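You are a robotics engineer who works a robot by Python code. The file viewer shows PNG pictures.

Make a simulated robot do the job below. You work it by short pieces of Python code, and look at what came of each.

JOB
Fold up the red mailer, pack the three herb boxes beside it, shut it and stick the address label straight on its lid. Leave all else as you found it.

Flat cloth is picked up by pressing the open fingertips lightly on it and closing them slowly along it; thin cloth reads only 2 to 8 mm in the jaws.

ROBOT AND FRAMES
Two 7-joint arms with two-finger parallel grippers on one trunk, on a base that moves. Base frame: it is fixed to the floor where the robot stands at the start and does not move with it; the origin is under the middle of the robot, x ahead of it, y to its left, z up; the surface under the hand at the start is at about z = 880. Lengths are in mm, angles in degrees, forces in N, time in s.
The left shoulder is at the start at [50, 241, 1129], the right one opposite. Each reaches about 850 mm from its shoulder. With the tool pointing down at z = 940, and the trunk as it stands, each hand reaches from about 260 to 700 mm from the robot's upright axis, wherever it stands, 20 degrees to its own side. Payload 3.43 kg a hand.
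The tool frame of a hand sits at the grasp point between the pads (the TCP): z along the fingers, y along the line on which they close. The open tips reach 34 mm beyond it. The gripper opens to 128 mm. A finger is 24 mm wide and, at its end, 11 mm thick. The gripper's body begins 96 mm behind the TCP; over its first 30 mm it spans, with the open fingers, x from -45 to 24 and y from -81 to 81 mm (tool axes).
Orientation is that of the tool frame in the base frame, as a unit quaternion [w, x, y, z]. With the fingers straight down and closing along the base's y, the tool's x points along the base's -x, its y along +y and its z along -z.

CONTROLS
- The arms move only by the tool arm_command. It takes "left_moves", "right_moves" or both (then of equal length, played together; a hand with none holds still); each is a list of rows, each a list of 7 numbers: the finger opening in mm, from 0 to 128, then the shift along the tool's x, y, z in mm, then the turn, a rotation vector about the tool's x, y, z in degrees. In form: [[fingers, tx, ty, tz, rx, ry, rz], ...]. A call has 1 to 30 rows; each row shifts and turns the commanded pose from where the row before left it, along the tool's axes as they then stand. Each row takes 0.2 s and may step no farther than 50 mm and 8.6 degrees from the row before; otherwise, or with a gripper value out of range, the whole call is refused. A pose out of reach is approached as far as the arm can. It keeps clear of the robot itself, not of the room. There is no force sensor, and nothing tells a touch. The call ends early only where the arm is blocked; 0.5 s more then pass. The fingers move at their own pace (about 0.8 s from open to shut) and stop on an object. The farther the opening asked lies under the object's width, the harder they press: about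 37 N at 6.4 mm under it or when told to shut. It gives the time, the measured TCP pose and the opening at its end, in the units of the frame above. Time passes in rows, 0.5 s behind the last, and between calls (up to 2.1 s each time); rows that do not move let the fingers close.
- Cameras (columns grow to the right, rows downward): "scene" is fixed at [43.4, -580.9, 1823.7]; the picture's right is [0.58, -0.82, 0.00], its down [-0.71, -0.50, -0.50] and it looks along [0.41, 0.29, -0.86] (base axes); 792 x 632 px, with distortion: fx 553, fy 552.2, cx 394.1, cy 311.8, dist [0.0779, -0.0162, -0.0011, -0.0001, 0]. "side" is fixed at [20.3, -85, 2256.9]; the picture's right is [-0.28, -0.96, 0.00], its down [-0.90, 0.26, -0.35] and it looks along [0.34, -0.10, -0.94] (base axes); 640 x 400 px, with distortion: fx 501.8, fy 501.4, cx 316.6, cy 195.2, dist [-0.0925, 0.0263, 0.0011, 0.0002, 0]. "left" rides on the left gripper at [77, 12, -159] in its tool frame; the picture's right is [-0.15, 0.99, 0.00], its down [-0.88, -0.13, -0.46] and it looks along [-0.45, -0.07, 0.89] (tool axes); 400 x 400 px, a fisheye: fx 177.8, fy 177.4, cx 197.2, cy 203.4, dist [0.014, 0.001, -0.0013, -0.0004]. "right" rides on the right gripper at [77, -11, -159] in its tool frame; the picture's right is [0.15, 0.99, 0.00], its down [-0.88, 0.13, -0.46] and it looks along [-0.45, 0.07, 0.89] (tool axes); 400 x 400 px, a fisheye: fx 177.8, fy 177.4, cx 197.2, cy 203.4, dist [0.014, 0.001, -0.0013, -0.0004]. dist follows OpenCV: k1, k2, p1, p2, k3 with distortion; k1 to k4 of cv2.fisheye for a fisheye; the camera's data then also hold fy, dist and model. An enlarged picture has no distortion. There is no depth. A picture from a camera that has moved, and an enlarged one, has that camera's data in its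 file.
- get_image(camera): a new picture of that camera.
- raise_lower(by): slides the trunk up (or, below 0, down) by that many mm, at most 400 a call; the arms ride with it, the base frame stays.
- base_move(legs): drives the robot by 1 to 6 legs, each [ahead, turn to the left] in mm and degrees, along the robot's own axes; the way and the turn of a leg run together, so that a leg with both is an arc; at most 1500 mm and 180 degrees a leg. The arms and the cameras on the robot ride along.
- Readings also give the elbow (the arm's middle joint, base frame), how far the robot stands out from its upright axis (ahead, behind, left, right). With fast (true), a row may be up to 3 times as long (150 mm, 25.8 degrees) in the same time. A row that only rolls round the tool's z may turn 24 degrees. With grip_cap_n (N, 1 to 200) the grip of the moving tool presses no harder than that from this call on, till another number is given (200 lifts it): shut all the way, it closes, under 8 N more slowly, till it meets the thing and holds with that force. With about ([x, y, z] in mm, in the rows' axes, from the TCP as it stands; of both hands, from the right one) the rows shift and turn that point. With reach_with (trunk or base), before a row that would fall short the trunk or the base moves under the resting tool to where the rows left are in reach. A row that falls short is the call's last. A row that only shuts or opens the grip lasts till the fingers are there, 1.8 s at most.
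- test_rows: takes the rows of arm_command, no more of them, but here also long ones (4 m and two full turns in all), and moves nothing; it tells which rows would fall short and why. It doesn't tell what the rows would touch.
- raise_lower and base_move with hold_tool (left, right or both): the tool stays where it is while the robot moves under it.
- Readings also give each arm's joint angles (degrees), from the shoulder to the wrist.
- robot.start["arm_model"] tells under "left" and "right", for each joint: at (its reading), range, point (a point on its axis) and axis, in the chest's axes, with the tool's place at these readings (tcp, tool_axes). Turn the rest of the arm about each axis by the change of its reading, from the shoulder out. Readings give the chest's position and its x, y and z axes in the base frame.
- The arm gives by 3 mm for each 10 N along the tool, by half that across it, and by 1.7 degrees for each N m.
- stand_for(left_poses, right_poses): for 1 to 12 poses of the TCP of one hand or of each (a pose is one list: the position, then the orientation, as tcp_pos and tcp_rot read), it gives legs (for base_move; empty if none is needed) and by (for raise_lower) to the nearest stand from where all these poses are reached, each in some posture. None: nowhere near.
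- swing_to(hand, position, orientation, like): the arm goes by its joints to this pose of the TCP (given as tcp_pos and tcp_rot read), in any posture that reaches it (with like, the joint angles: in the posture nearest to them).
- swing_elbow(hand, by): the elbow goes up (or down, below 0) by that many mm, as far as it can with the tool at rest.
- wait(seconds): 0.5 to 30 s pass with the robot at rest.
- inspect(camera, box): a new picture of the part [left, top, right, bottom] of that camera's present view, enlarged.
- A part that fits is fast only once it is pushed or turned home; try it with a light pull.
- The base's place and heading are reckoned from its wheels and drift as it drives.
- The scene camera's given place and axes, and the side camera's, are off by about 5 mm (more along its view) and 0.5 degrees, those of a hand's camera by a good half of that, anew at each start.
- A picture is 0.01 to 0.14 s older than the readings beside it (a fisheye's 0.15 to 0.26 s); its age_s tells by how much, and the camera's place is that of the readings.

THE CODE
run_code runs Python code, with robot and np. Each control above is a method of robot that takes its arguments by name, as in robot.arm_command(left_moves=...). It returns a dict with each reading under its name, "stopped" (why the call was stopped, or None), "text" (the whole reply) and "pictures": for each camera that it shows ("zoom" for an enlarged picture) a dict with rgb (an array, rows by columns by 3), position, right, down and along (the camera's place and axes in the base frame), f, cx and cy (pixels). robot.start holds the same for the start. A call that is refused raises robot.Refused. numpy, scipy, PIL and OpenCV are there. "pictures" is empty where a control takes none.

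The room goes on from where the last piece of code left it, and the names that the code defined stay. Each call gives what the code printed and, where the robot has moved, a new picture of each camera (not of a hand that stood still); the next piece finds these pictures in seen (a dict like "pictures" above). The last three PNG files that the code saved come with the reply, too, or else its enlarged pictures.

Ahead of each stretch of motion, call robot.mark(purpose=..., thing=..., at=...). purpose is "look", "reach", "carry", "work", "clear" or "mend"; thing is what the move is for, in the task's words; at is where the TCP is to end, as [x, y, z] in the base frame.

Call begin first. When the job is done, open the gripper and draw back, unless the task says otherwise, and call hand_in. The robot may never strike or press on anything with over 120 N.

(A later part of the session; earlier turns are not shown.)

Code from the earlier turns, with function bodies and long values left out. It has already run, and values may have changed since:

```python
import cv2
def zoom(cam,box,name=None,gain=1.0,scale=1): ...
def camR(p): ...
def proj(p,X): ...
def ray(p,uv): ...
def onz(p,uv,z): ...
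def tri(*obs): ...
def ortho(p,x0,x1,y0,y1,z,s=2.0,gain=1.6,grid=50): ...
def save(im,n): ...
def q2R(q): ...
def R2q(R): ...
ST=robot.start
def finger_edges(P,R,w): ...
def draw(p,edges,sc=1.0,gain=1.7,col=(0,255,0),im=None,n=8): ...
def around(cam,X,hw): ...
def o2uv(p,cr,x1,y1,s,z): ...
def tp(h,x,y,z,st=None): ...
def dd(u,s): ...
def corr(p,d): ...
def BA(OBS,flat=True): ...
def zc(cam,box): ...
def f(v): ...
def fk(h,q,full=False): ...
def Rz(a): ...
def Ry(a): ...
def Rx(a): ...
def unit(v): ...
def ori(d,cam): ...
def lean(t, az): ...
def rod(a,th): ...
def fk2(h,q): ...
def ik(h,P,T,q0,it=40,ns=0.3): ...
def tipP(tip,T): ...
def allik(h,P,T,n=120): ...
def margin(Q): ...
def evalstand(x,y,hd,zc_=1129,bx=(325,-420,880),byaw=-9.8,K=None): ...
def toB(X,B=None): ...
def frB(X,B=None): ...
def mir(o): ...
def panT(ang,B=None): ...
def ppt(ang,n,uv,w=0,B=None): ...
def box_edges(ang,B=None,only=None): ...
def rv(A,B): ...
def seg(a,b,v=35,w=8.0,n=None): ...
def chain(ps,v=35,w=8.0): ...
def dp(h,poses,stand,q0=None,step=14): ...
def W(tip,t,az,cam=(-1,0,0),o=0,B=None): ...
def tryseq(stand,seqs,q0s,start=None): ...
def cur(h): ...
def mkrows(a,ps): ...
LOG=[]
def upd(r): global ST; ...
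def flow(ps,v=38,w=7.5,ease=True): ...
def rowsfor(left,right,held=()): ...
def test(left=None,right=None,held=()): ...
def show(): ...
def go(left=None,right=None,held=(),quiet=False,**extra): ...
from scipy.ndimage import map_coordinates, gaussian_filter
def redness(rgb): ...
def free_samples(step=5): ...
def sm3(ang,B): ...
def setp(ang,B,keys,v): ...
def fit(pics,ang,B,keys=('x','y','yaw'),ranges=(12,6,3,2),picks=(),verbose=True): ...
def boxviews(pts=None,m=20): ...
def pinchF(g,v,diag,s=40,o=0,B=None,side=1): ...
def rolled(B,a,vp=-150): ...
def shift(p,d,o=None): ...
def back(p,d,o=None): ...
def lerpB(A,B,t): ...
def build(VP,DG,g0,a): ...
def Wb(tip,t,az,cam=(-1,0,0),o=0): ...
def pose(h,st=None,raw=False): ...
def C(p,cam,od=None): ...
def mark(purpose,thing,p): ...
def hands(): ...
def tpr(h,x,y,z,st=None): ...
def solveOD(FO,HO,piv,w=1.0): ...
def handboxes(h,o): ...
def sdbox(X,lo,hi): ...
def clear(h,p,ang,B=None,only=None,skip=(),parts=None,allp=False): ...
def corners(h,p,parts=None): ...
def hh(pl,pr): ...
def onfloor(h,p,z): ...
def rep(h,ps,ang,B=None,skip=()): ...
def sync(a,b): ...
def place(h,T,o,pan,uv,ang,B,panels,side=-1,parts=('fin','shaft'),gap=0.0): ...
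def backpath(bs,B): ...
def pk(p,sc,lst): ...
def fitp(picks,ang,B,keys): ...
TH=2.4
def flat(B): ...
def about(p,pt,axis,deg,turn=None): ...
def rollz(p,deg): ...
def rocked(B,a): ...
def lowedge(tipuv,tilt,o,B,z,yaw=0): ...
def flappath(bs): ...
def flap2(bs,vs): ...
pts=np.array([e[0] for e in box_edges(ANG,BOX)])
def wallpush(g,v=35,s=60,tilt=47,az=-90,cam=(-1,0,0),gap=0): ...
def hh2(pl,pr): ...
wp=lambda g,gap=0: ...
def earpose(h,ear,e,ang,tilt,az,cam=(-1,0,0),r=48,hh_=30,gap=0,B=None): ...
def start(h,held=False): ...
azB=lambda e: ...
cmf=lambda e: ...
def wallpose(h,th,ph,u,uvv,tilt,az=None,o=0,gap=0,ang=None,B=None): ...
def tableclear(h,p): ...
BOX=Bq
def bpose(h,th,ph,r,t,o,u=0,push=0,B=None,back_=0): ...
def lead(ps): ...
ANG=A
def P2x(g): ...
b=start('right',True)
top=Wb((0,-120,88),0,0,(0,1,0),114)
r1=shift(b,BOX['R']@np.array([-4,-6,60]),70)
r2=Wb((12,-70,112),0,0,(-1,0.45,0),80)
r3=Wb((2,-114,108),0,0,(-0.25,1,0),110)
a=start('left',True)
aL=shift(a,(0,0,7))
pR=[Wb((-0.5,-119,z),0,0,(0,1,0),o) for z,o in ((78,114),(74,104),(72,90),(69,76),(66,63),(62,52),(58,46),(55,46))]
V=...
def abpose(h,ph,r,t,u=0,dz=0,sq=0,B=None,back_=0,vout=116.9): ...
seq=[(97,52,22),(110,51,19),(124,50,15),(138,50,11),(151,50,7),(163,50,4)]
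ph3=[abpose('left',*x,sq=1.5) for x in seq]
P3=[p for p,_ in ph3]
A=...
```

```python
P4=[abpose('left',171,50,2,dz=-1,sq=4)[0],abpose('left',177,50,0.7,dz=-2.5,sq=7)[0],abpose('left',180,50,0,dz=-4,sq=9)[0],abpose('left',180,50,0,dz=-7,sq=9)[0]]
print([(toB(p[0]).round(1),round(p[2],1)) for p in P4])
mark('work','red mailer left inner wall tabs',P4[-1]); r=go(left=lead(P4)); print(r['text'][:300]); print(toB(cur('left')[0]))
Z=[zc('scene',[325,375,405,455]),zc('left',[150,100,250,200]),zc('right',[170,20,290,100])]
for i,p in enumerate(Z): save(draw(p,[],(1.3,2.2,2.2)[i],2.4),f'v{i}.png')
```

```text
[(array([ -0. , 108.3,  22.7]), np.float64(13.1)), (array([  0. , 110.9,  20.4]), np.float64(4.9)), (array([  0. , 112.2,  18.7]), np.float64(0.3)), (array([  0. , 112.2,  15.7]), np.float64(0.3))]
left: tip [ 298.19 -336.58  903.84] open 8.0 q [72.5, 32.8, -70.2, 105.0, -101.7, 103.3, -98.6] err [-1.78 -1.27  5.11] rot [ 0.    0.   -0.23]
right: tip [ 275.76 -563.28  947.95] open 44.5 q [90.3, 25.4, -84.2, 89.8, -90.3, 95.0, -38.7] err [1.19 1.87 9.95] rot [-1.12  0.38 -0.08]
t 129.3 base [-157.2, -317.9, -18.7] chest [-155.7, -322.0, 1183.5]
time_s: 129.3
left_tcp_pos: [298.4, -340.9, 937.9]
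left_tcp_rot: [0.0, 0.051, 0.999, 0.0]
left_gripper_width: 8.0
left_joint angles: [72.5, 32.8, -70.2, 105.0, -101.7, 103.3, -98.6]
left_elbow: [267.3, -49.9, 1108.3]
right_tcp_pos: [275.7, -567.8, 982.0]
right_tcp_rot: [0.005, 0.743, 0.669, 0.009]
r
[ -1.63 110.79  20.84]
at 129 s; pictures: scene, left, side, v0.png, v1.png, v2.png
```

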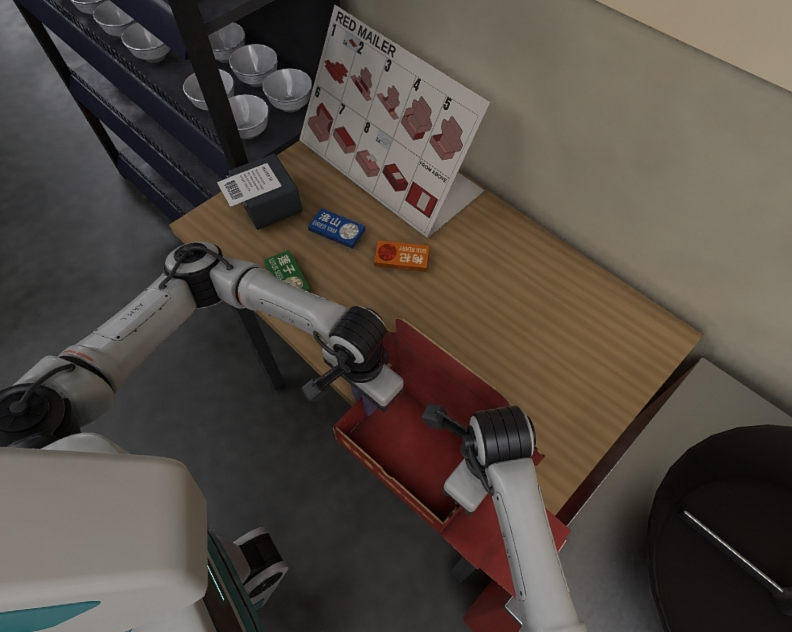

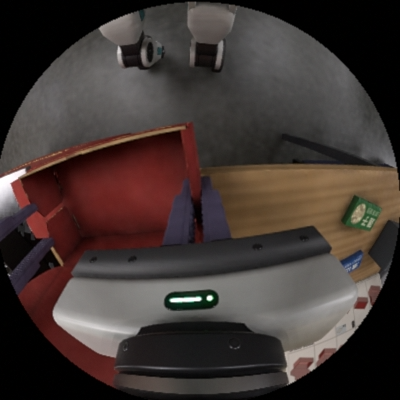

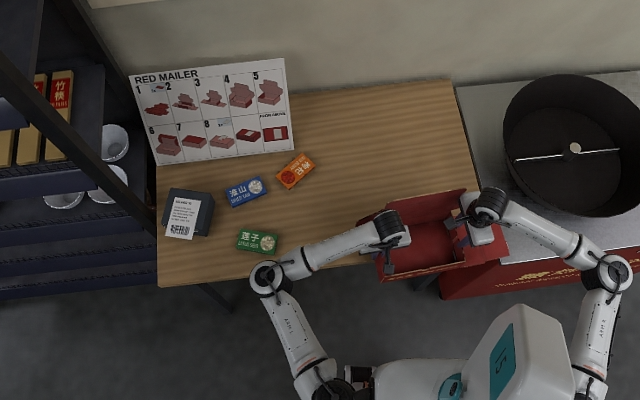

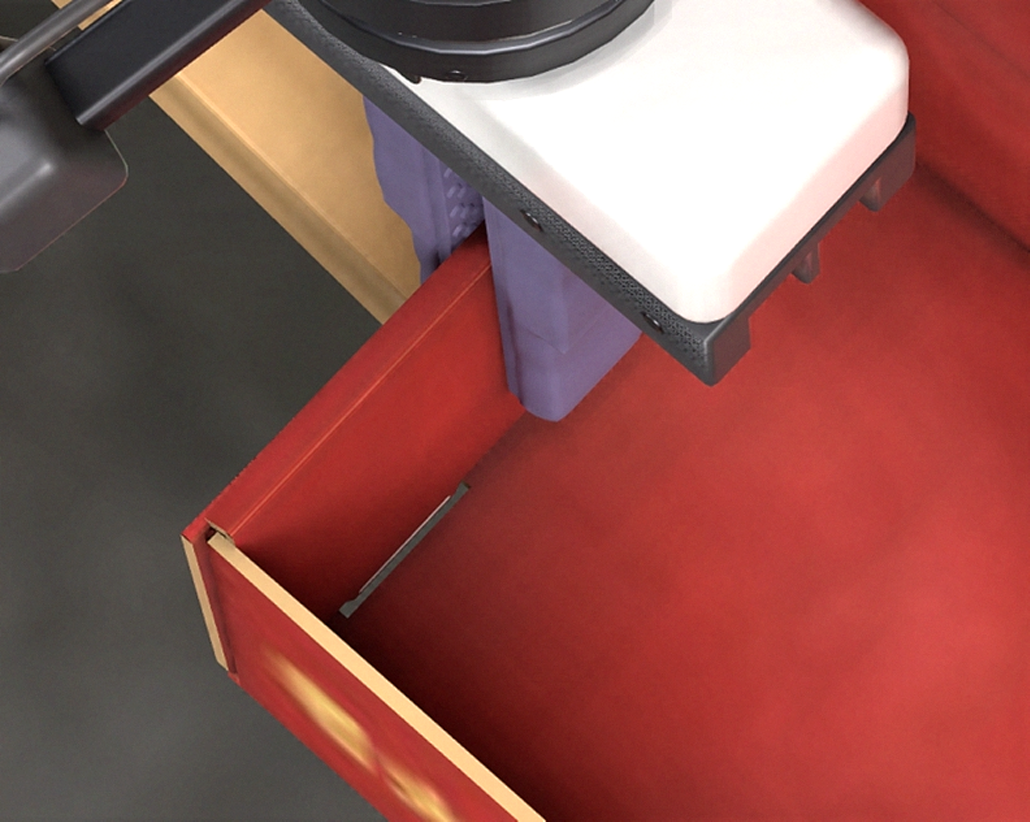

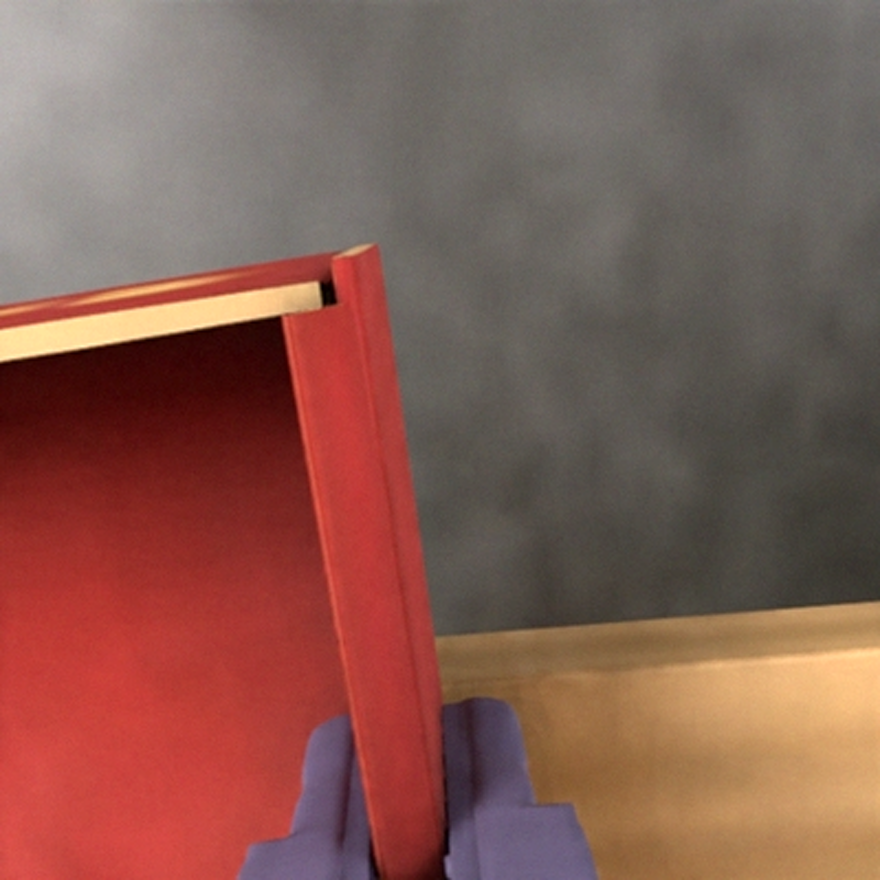

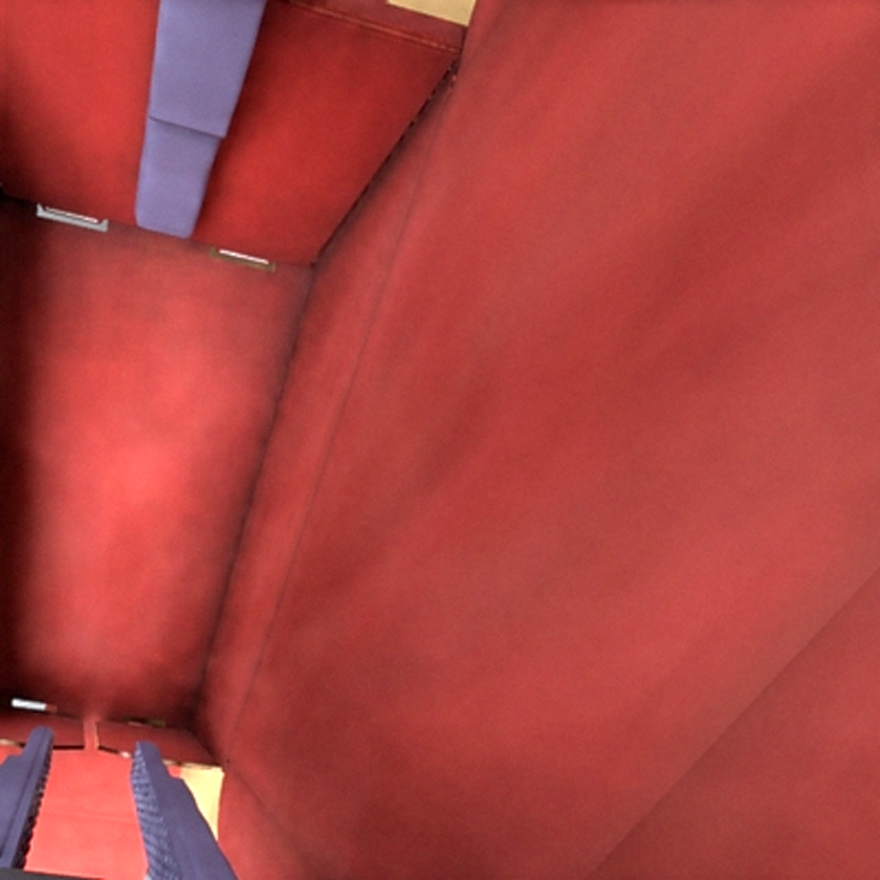

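```python
pr=C(robot.get_image(camera='right')['pictures']['right'],'right')
u=proj(pr,frB([[-39,109,0],[39,109,0]])); print(u)
Z=[zc('right',[float(x[0]-12),float(x[1]-12),float(x[0]+12),float(x[1]+12)]) for x in u]
print([z['f'] for z in Z])
ims=[]
for z,uu in zip(Z,(-39,39)):
    c=proj(z,frB([[uu,109,0]]))[0]; print(c); x0=int(np.clip(c[0]-70,0,260)); y0=int(np.clip(c[1]-40,0,320))
    ims.append(cv2.resize(np.clip(z['rgb'][y0:y0+80,x0:x0+140]*2.4,0,255).astype(np.uint8),None,fx=5,fy=5,interpolation=cv2.INTER_CUBIC))
save(np.hstack(ims),'v0.png')
ps=C(robot.start['pictures']['scene'],'scene'); c=proj(ps,frB([[-39,109,0]]))[0]
z=zc('scene',[float(c[0]-15),float(c[1]-12),float(c[0]+15),float(c[1]+12)]); c=proj(z,frB([[-39,109,0]]))[0]; print(z['f'],c)
x0=int(c[0]-80);y0=int(c[1]-80); save(cv2.resize(np.clip(z['rgb'][y0:y0+160,x0:x0+160]*2.4,0,255).astype(np.uint8),None,fx=5,fy=5,interpolation=cv2.INTER_CUBIC),'v1.png')
```

```text
[[192.11  21.36]
 [246.31  31.3 ]]
[830.1, 805.5]
[203.64 223.63]
[186.37 226.31]
8834.5 [395.92 316.5 ]
at 129 s; pictures: v0.png, v1.png
```

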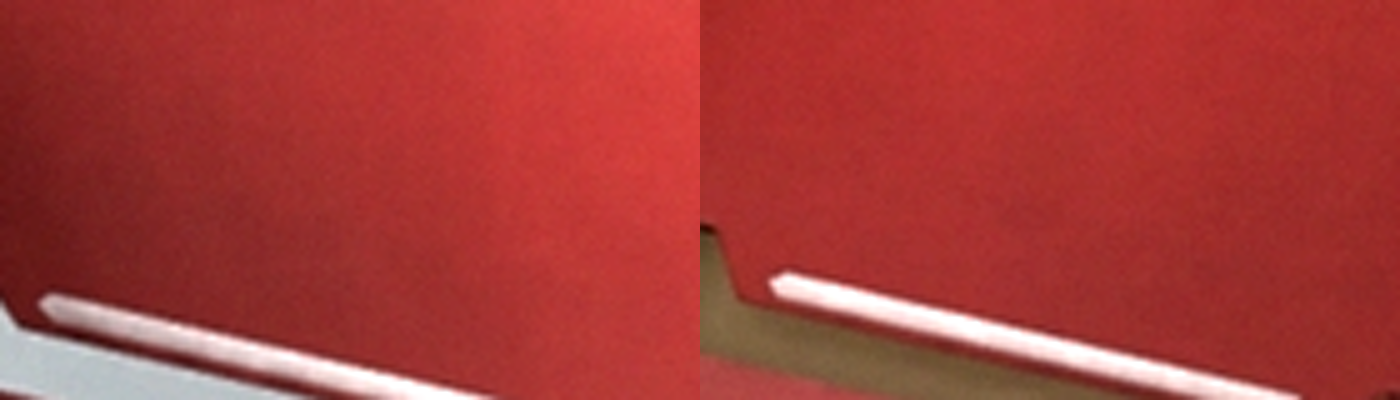

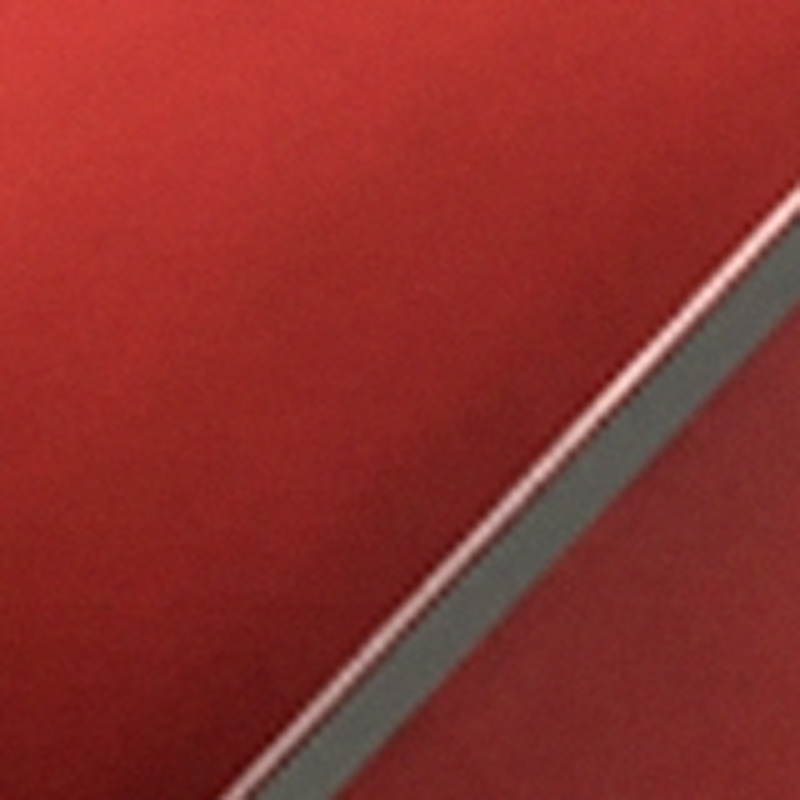

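```python
save(np.hstack([draw(z_,[],2,2.4) for z_ in Z]),'v0.png'); save(draw(z,[],1.2,2.4),'v1.png')
print(robot.wait.__doc__)
```

```text
None
at 129 s; pictures: v0.png, v1.png
```

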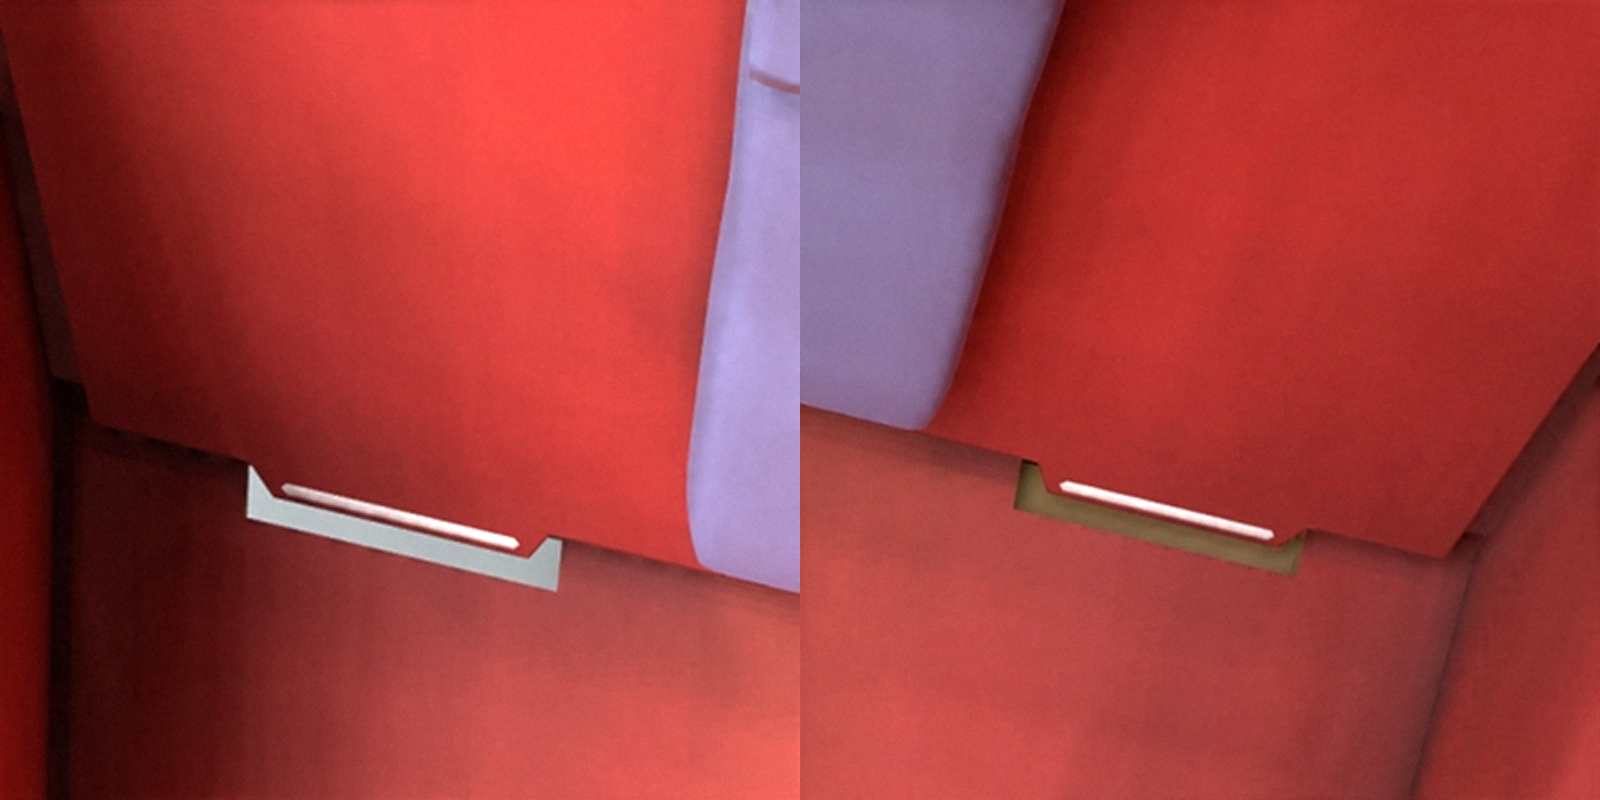

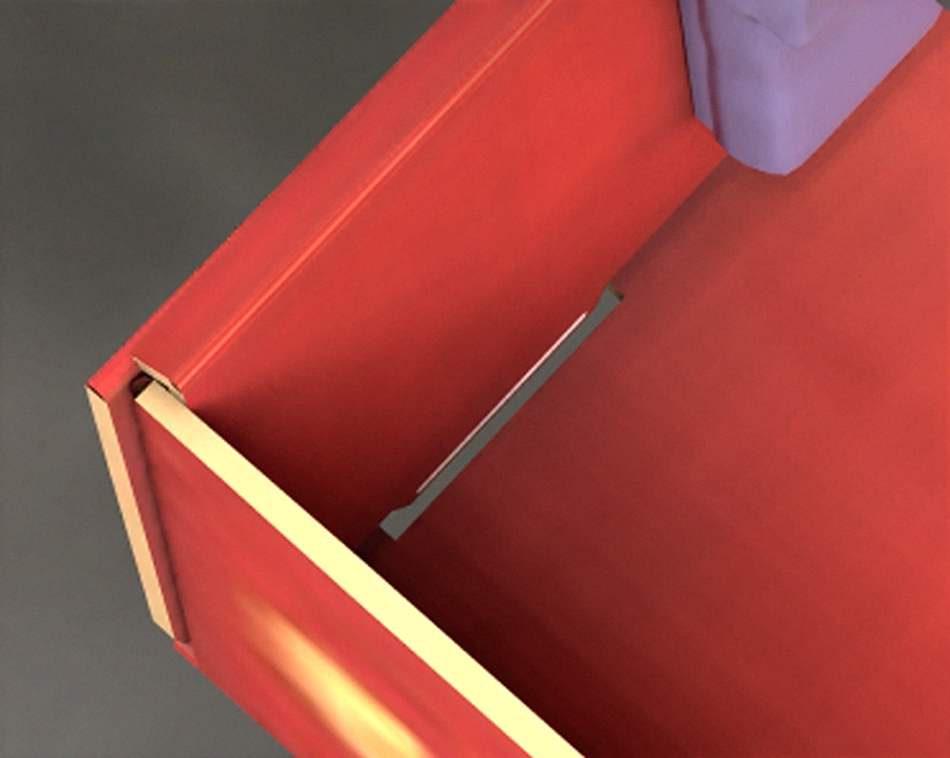

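```python
def prof(p,u0,vs,zz=0):
    X=frB([[u0+du,v,zz] for v in vs for du in np.linspace(-6,6,13)]); uv=proj(p,X)
    return np.array([map_coordinates(p['rgb'][...,c].astype(float),[uv[:,1],uv[:,0]],order=1).reshape(len(vs),-1).mean(1) for c in range(3)]).T
def tabgap(p,u0,sv=1):
    vs=np.arange(100,120,0.05); c=prof(p,u0,sv*vs); rd=(c[:,0]-c[:,1])/(c[:,0]+c[:,1]+1)
    th=(np.median(rd[:40])+rd.min())/2; k=np.where((rd[:-1]-th)*(rd[1:]-th)<0)[0]
    cam=toB(p['position']); cot=(109-sv*cam[1])/cam[2]
    print('edges',vs[k].round(2),'cot',round(cot,3)); return vs[k],cot
e1,c1=tabgap(Z[0],-39); e2,c2=tabgap(z,-39); tabgap(Z[1],39)
g1=e1[1]-e1[0]; g2=e2[1]-e2[0]; h=(g1-g2)/(c1-c2); print('tab bottom height',h,'dv',g2-h*c2)
```

```text
edges [102.45 104.15 104.45 105.15] cot 0.595
edges [104.  105.9] cot 0.285
edges [103.   104.45 104.85 105.6 ] cot 0.595
tab bottom height -0.6445818374652156 dv 2.0835648845905257
at 129 s; pictures: none, as the robot has not moved
```

```python
A=dict(ANG,oL=90,sL=90,iL=90)
E=box_edges(A,BOX,only=['iL','base'])+hands()
print({k:v for k,v in Z[0].items() if k!='rgb'}, Z[0]['rgb'].shape)
save(np.hstack([draw(z_,E,2,2.4) for z_ in Z]),'v0.png'); save(draw(z,E+box_edges(A,BOX,only=['oL','F']),1.2,2.4),'v1.png')
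```

```text
{'position': array([ 269.45, -489.69, 1141.01]), 'right': array([1.  , 0.04, 0.02]), 'down': array([ 0.03, -0.89,  0.45]), 'along': array([ 0.03, -0.45, -0.89]), 'f': 830.1, 'cx': 240.7, 'cy': 1553.1, 'age_s': 0.229} (400, 400, 3)
at 129 s; pictures: v0.png, v1.png
```

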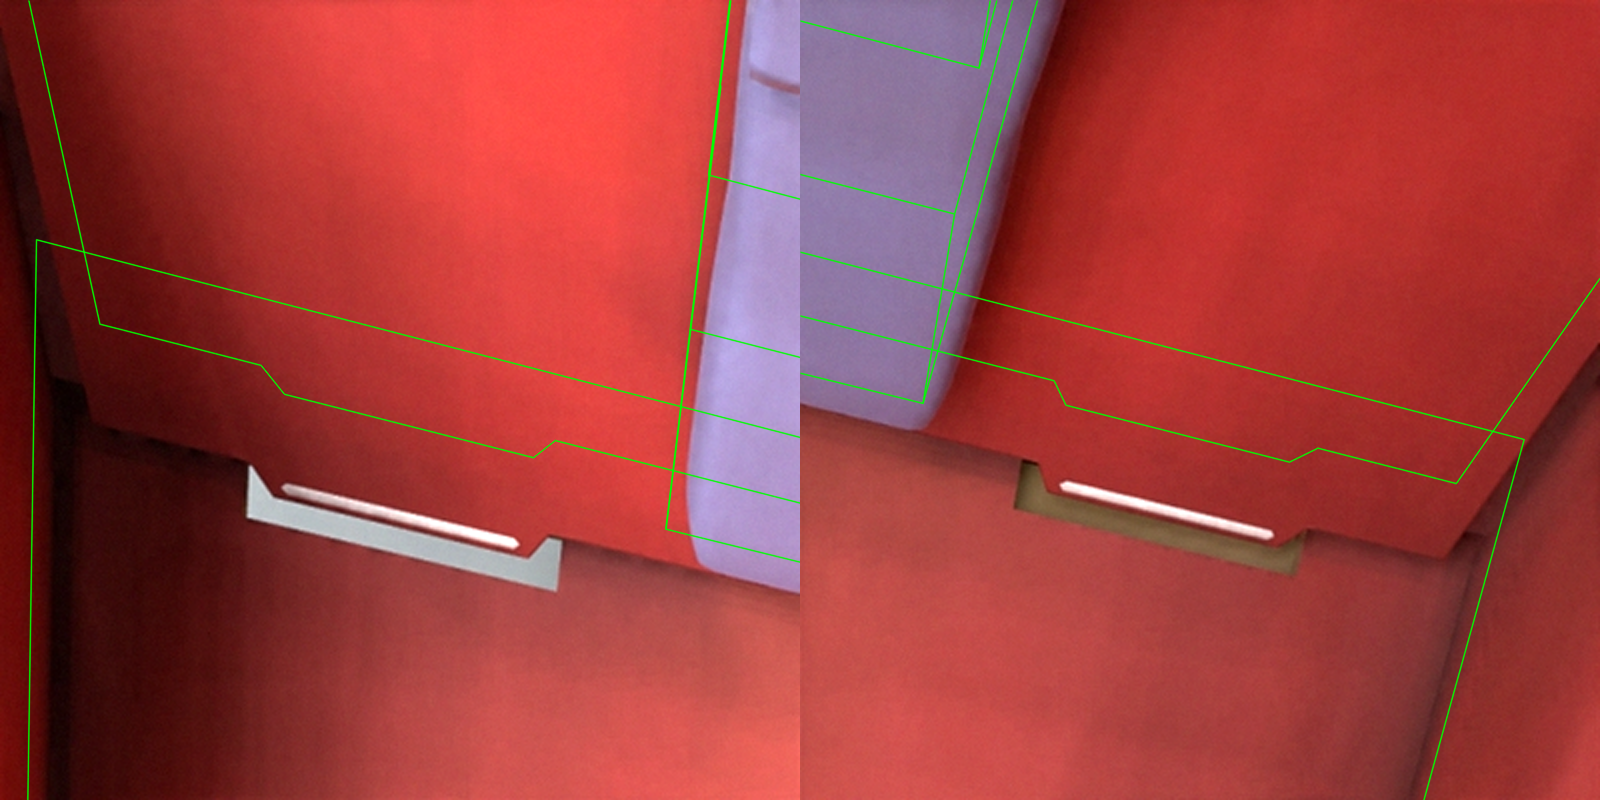

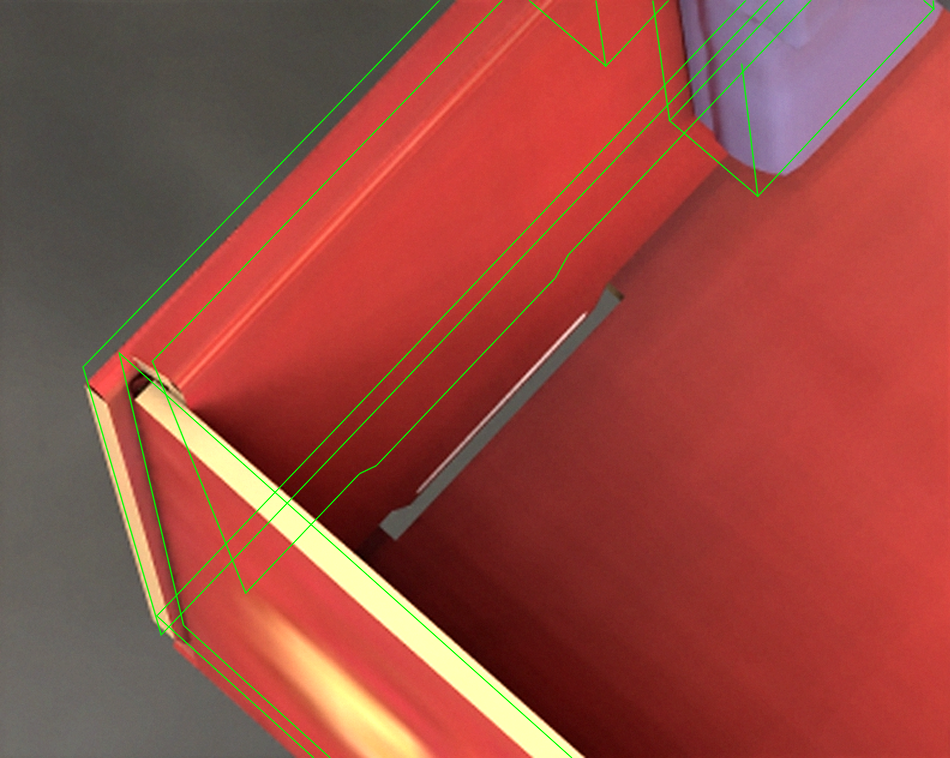

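```python
print(LOG[-1])
c=proj(ps,frB([[-71,111,73]]))[0]; z1=zc('scene',[float(c[0]-8),float(c[1]-6),float(c[0]+8),float(c[1]+6)])
pl_=C(robot.get_image(camera='left')['pictures']['left'],'left'); c=proj(pl_,frB([[-71,111,73]]))[0]; z2=zc('left',[float(c[0]-18),float(c[1]-18),float(c[0]+18),float(c[1]+18)])
psd=C(robot.start['pictures']['side'],'side'); c=proj(psd,frB([[-71,111,60]]))[0]; z3=zc('side',[float(c[0]-14),float(c[1]-10),float(c[0]+14),float(c[1]+10)])
save(draw(z1,[],1.2,2.0),'v0.png'); save(draw(z2,[],2.2,2.0),'v1.png'); save(draw(z3,[],1.4,2.0),'v2.png')
```

```text
time_s: 129.3
left_tcp_pos: [298.4, -340.9, 937.9]
left_tcp_rot: [0.0, 0.051, 0.999, 0.0]
left_gripper_width: 8.0
left_joint angles: [72.5, 32.8, -70.2, 105.0, -101.7, 103.3, -98.6]
left_elbow: [267.3, -49.9, 1108.3]
right_tcp_pos: [275.7, -567.8, 982.0]
right_tcp_rot: [0.005, 0.743, 0.669, 0.009]
right_gripper_width: 44.5
right_joint angles: [90.3, 25.4, -84.2, 89.8, -90.3, 95.0, -38.7]
right_elbow: [51.9, -770.2, 1187.6]
left joints allow a turn about the tool's z of: [70.0, -270.0]
trunk travel left (down, up): [-356.0, 45.0]
robot x, y, heading: [-157.2, -317.9, -18.7]
stands out: [554.0, 280.0, 459.0, 419.0]
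chest position: [-155.7, -322.0, 1183.5]
chest axes: [[0.946, -0.3242, 0.0025], [0.3242, 0.946, 0.0004], [-0.0025, 0.0004, 1.0]]
at 129 s; pictures: v0.png, v1.png, v2.png
```

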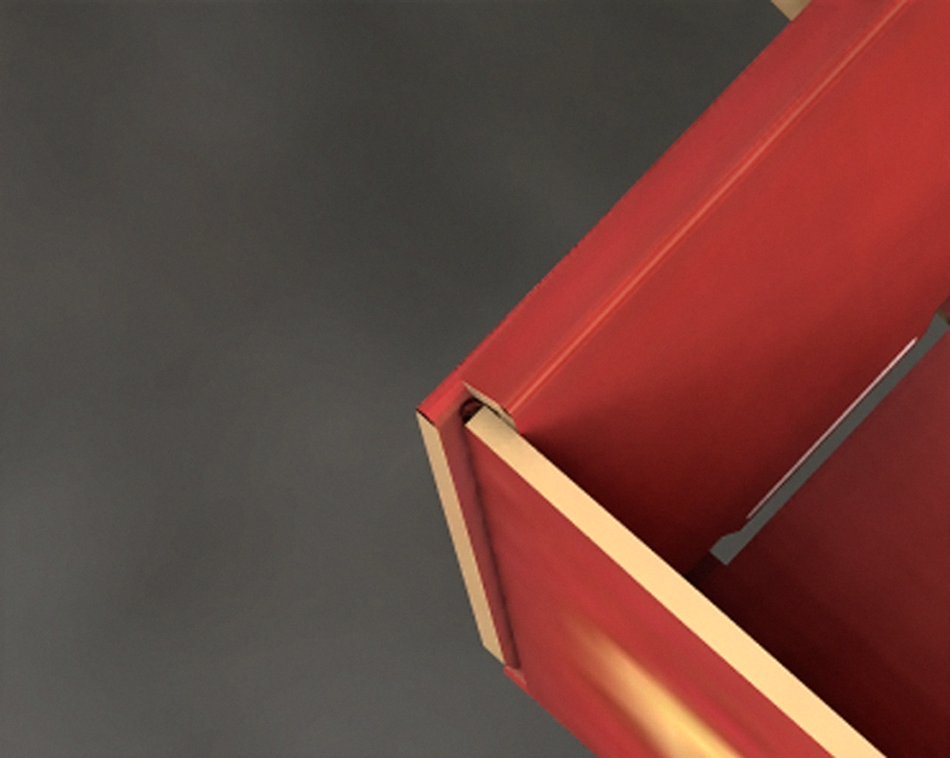

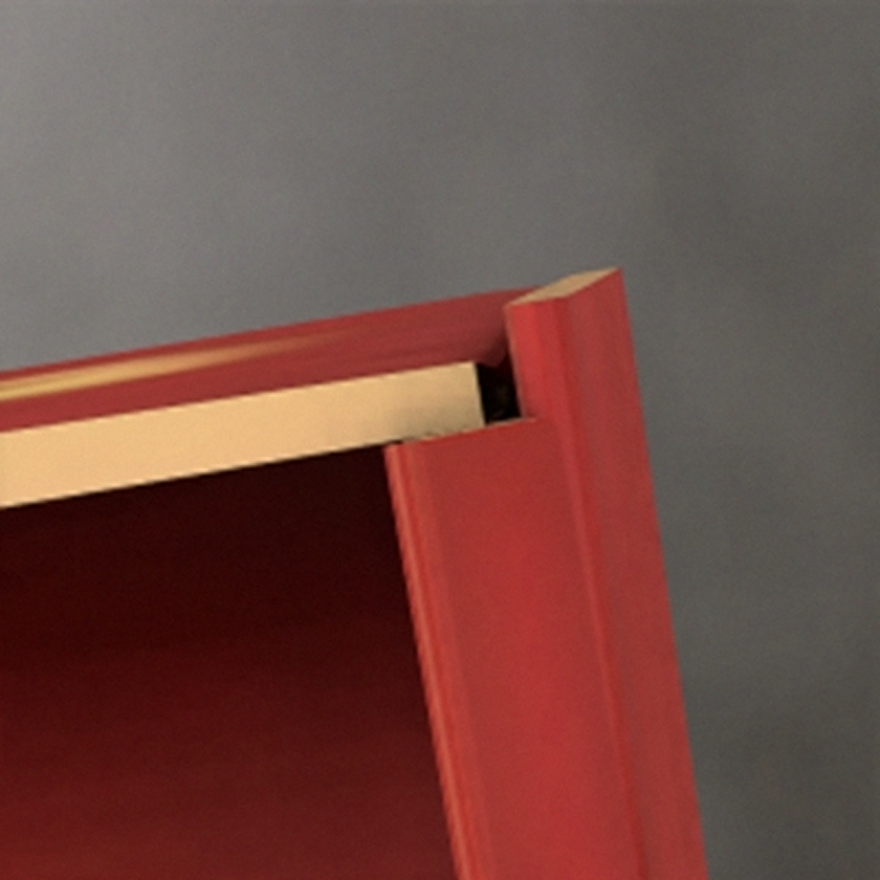

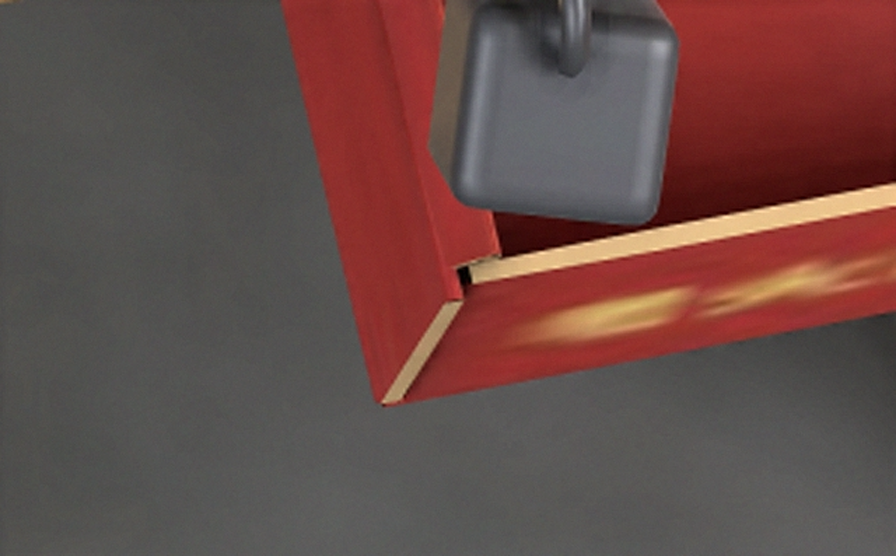

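```python
a=start('left',True); P=[shift(a,(0,0,-5)),shift(a,(0,0,-10))]
mark('work','red mailer left inner wall tabs',P[-1]); go(left=P,held=['left'])
def tabs(h_cam,sv,show_=True):
    pr=C(robot.get_image(camera=h_cam)['pictures'][h_cam],h_cam); u=proj(pr,frB([[-39,sv*105,0],[39,sv*105,0]]))
    Z=[zc(h_cam,[float(max(0,x[0]-12)),float(max(0,x[1]-12)),float(x[0]+12),float(x[1]+12)]) for x in u]
    c=proj(ps,frB([[-45,sv*107,0]]))[0]; z=zc('scene',[float(c[0]-15),float(c[1]-12),float(c[0]+15),float(c[1]+12)])
    save(np.hstack([draw(z_,[],2,2.4) for z_ in Z]),'v0.png'); save(draw(z,[],1.2,2.4),'v1.png')
    return Z,z
Z,z=tabs('right',1)
e1,c1=tabgap(Z[0],-39); e2,c2=tabgap(z,-39); tabgap(Z[1],39)
g1=e1[1]-e1[0]; g2=e2[1]-e2[0]; h=(g1-g2)/(c1-c2); print('tab bottom height',h,'dv',g2-h*c2)
```

```text
left: tip [ 298.19 -336.51  903.64] open 8.0 q [74.6, 33.4, -73.5, 104.7, -100.4, 100.7, -98.4] err [-1.77 -1.21 14.91] rot [-0.11  0.01 -0.23]
right: tip [ 275.71 -563.24  947.95] open 44.5 q [89.9, 25.4, -84.5, 89.7, -90.6, 94.6, -38.7] err [1.14 1.92 9.95] rot [-1.19  0.47 -0.08]
t 130.1 base [-157.2, -317.9, -18.7] chest [-155.5, -321.3, 1186.5]
edges [102.4  104.25 104.55 105.25] cot 0.595
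edges [104.05 105.95] cot 0.285
edges [102.95 104.5  104.95 105.7 ] cot 0.595
tab bottom height -0.16106020080030853 dv 1.945866941098195
at 130 s; pictures: scene, side, v0.png, v1.png
```

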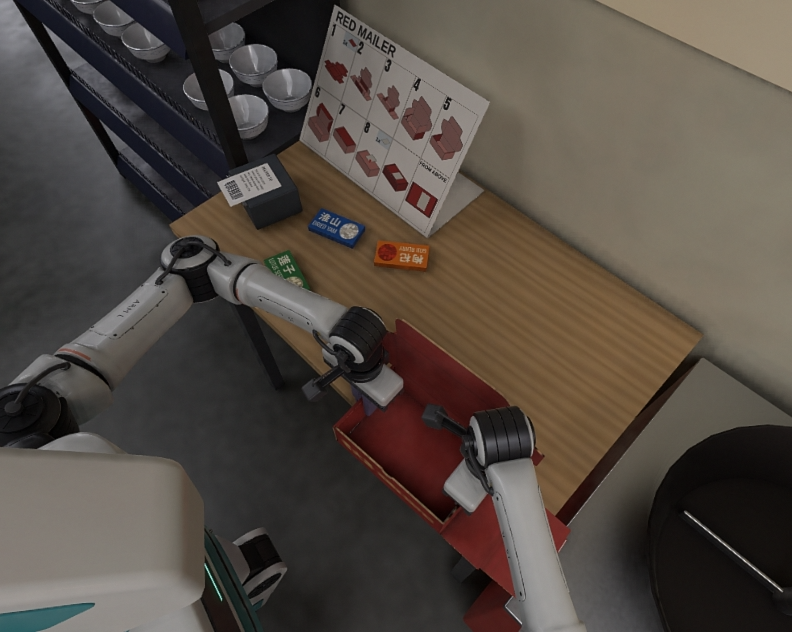

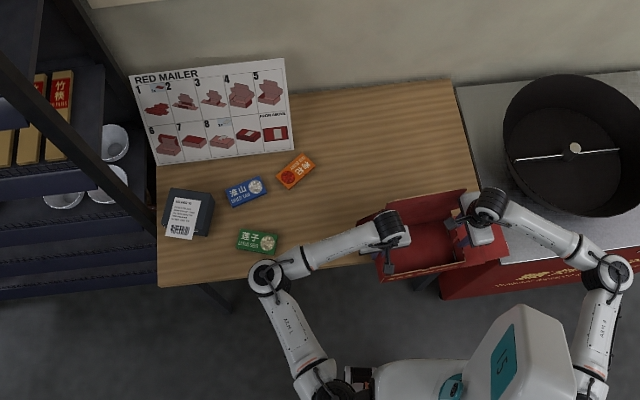

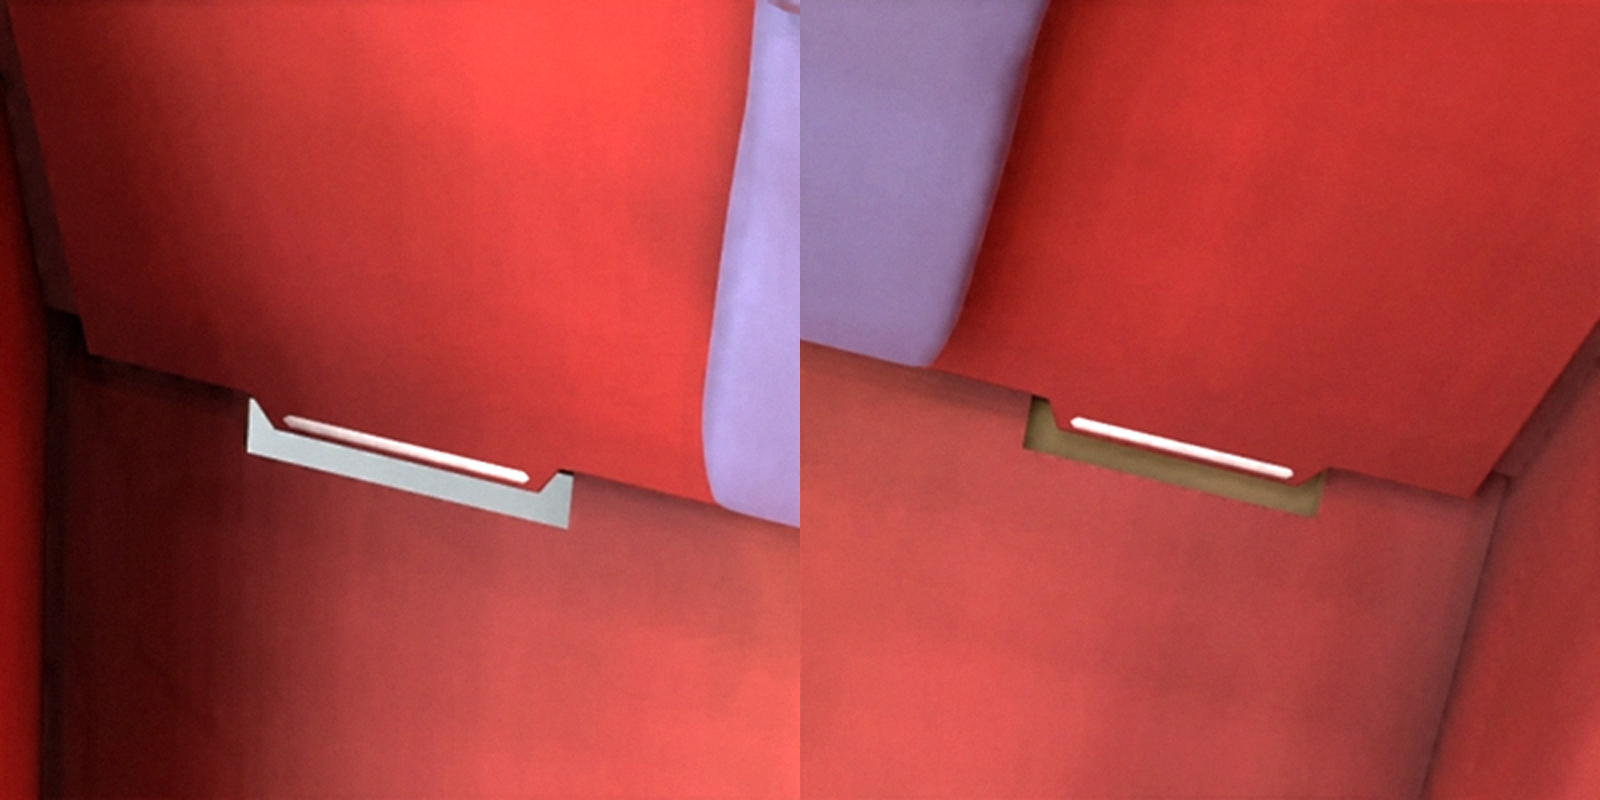

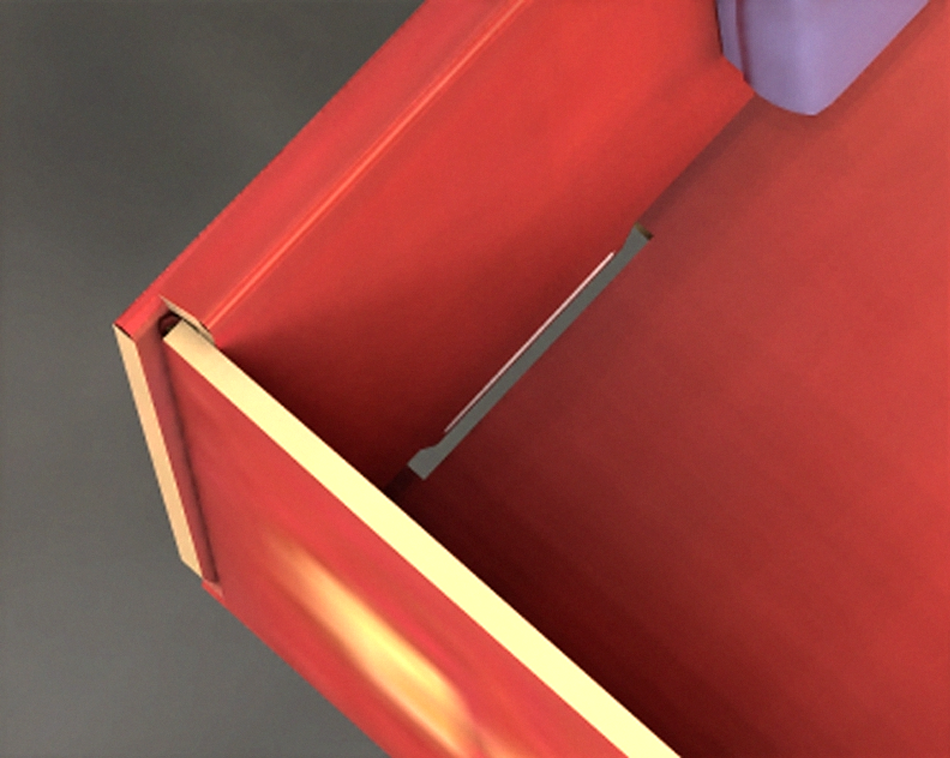

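```python
a=start('left',True); P=[shift(a,(0,0,13),0),shift(a,BOX['R']@np.array([1,-2,15]),9),shift(a,BOX['R']@np.array([1,-3.5,16]),17)]
mark('work','red mailer left inner wall tabs',P[-1]); go(left=P,held=['left']); print(toB(cur('left')[0]))
Z,z=tabs('right',1)
try:
    e1,c1=tabgap(Z[0],-39); e2,c2=tabgap(z,-39); tabgap(Z[1],39)
except Exception as ex: print(ex)
save(draw(zc('left',[150,100,250,200]),[],2.2,2.2),'v2.png')
```

```text
left: tip [ 299.79 -339.42  904.04] open 17.2 q [74.8, 33.1, -73.5, 104.7, -100.3, 100.9, -98.1] err [-0.8  -0.52 -0.69] rot [-0.11  0.01 -0.23]
right: tip [ 275.62 -563.23  947.94] open 44.5 q [90.0, 25.5, -84.4, 89.9, -90.4, 94.8, -38.6] err [1.04 1.93 9.94] rot [-0.87  0.45 -0.08]
t 131.2 base [-157.2, -317.9, -18.7] chest [-154.3, -320.9, 1185.1]
[  0.27 108.14  21.04]
edges [110.45 110.55 110.8  110.85 112.6  113.45 113.65 113.75 113.95 114.15 114.35 115.05 115.15 115.4  115.65 115.95 116.3  116.4  116.65 117.3  117.4 ] cot 0.597
edges [111.05 111.2  112.55 112.85 113.1  113.65 113.8 ] cot 0.285
edges [100.1  100.25 100.4  100.45 100.75] cot 0.597
at 131 s; pictures: scene, left, side, v0.png, v1.png, v2.png
```

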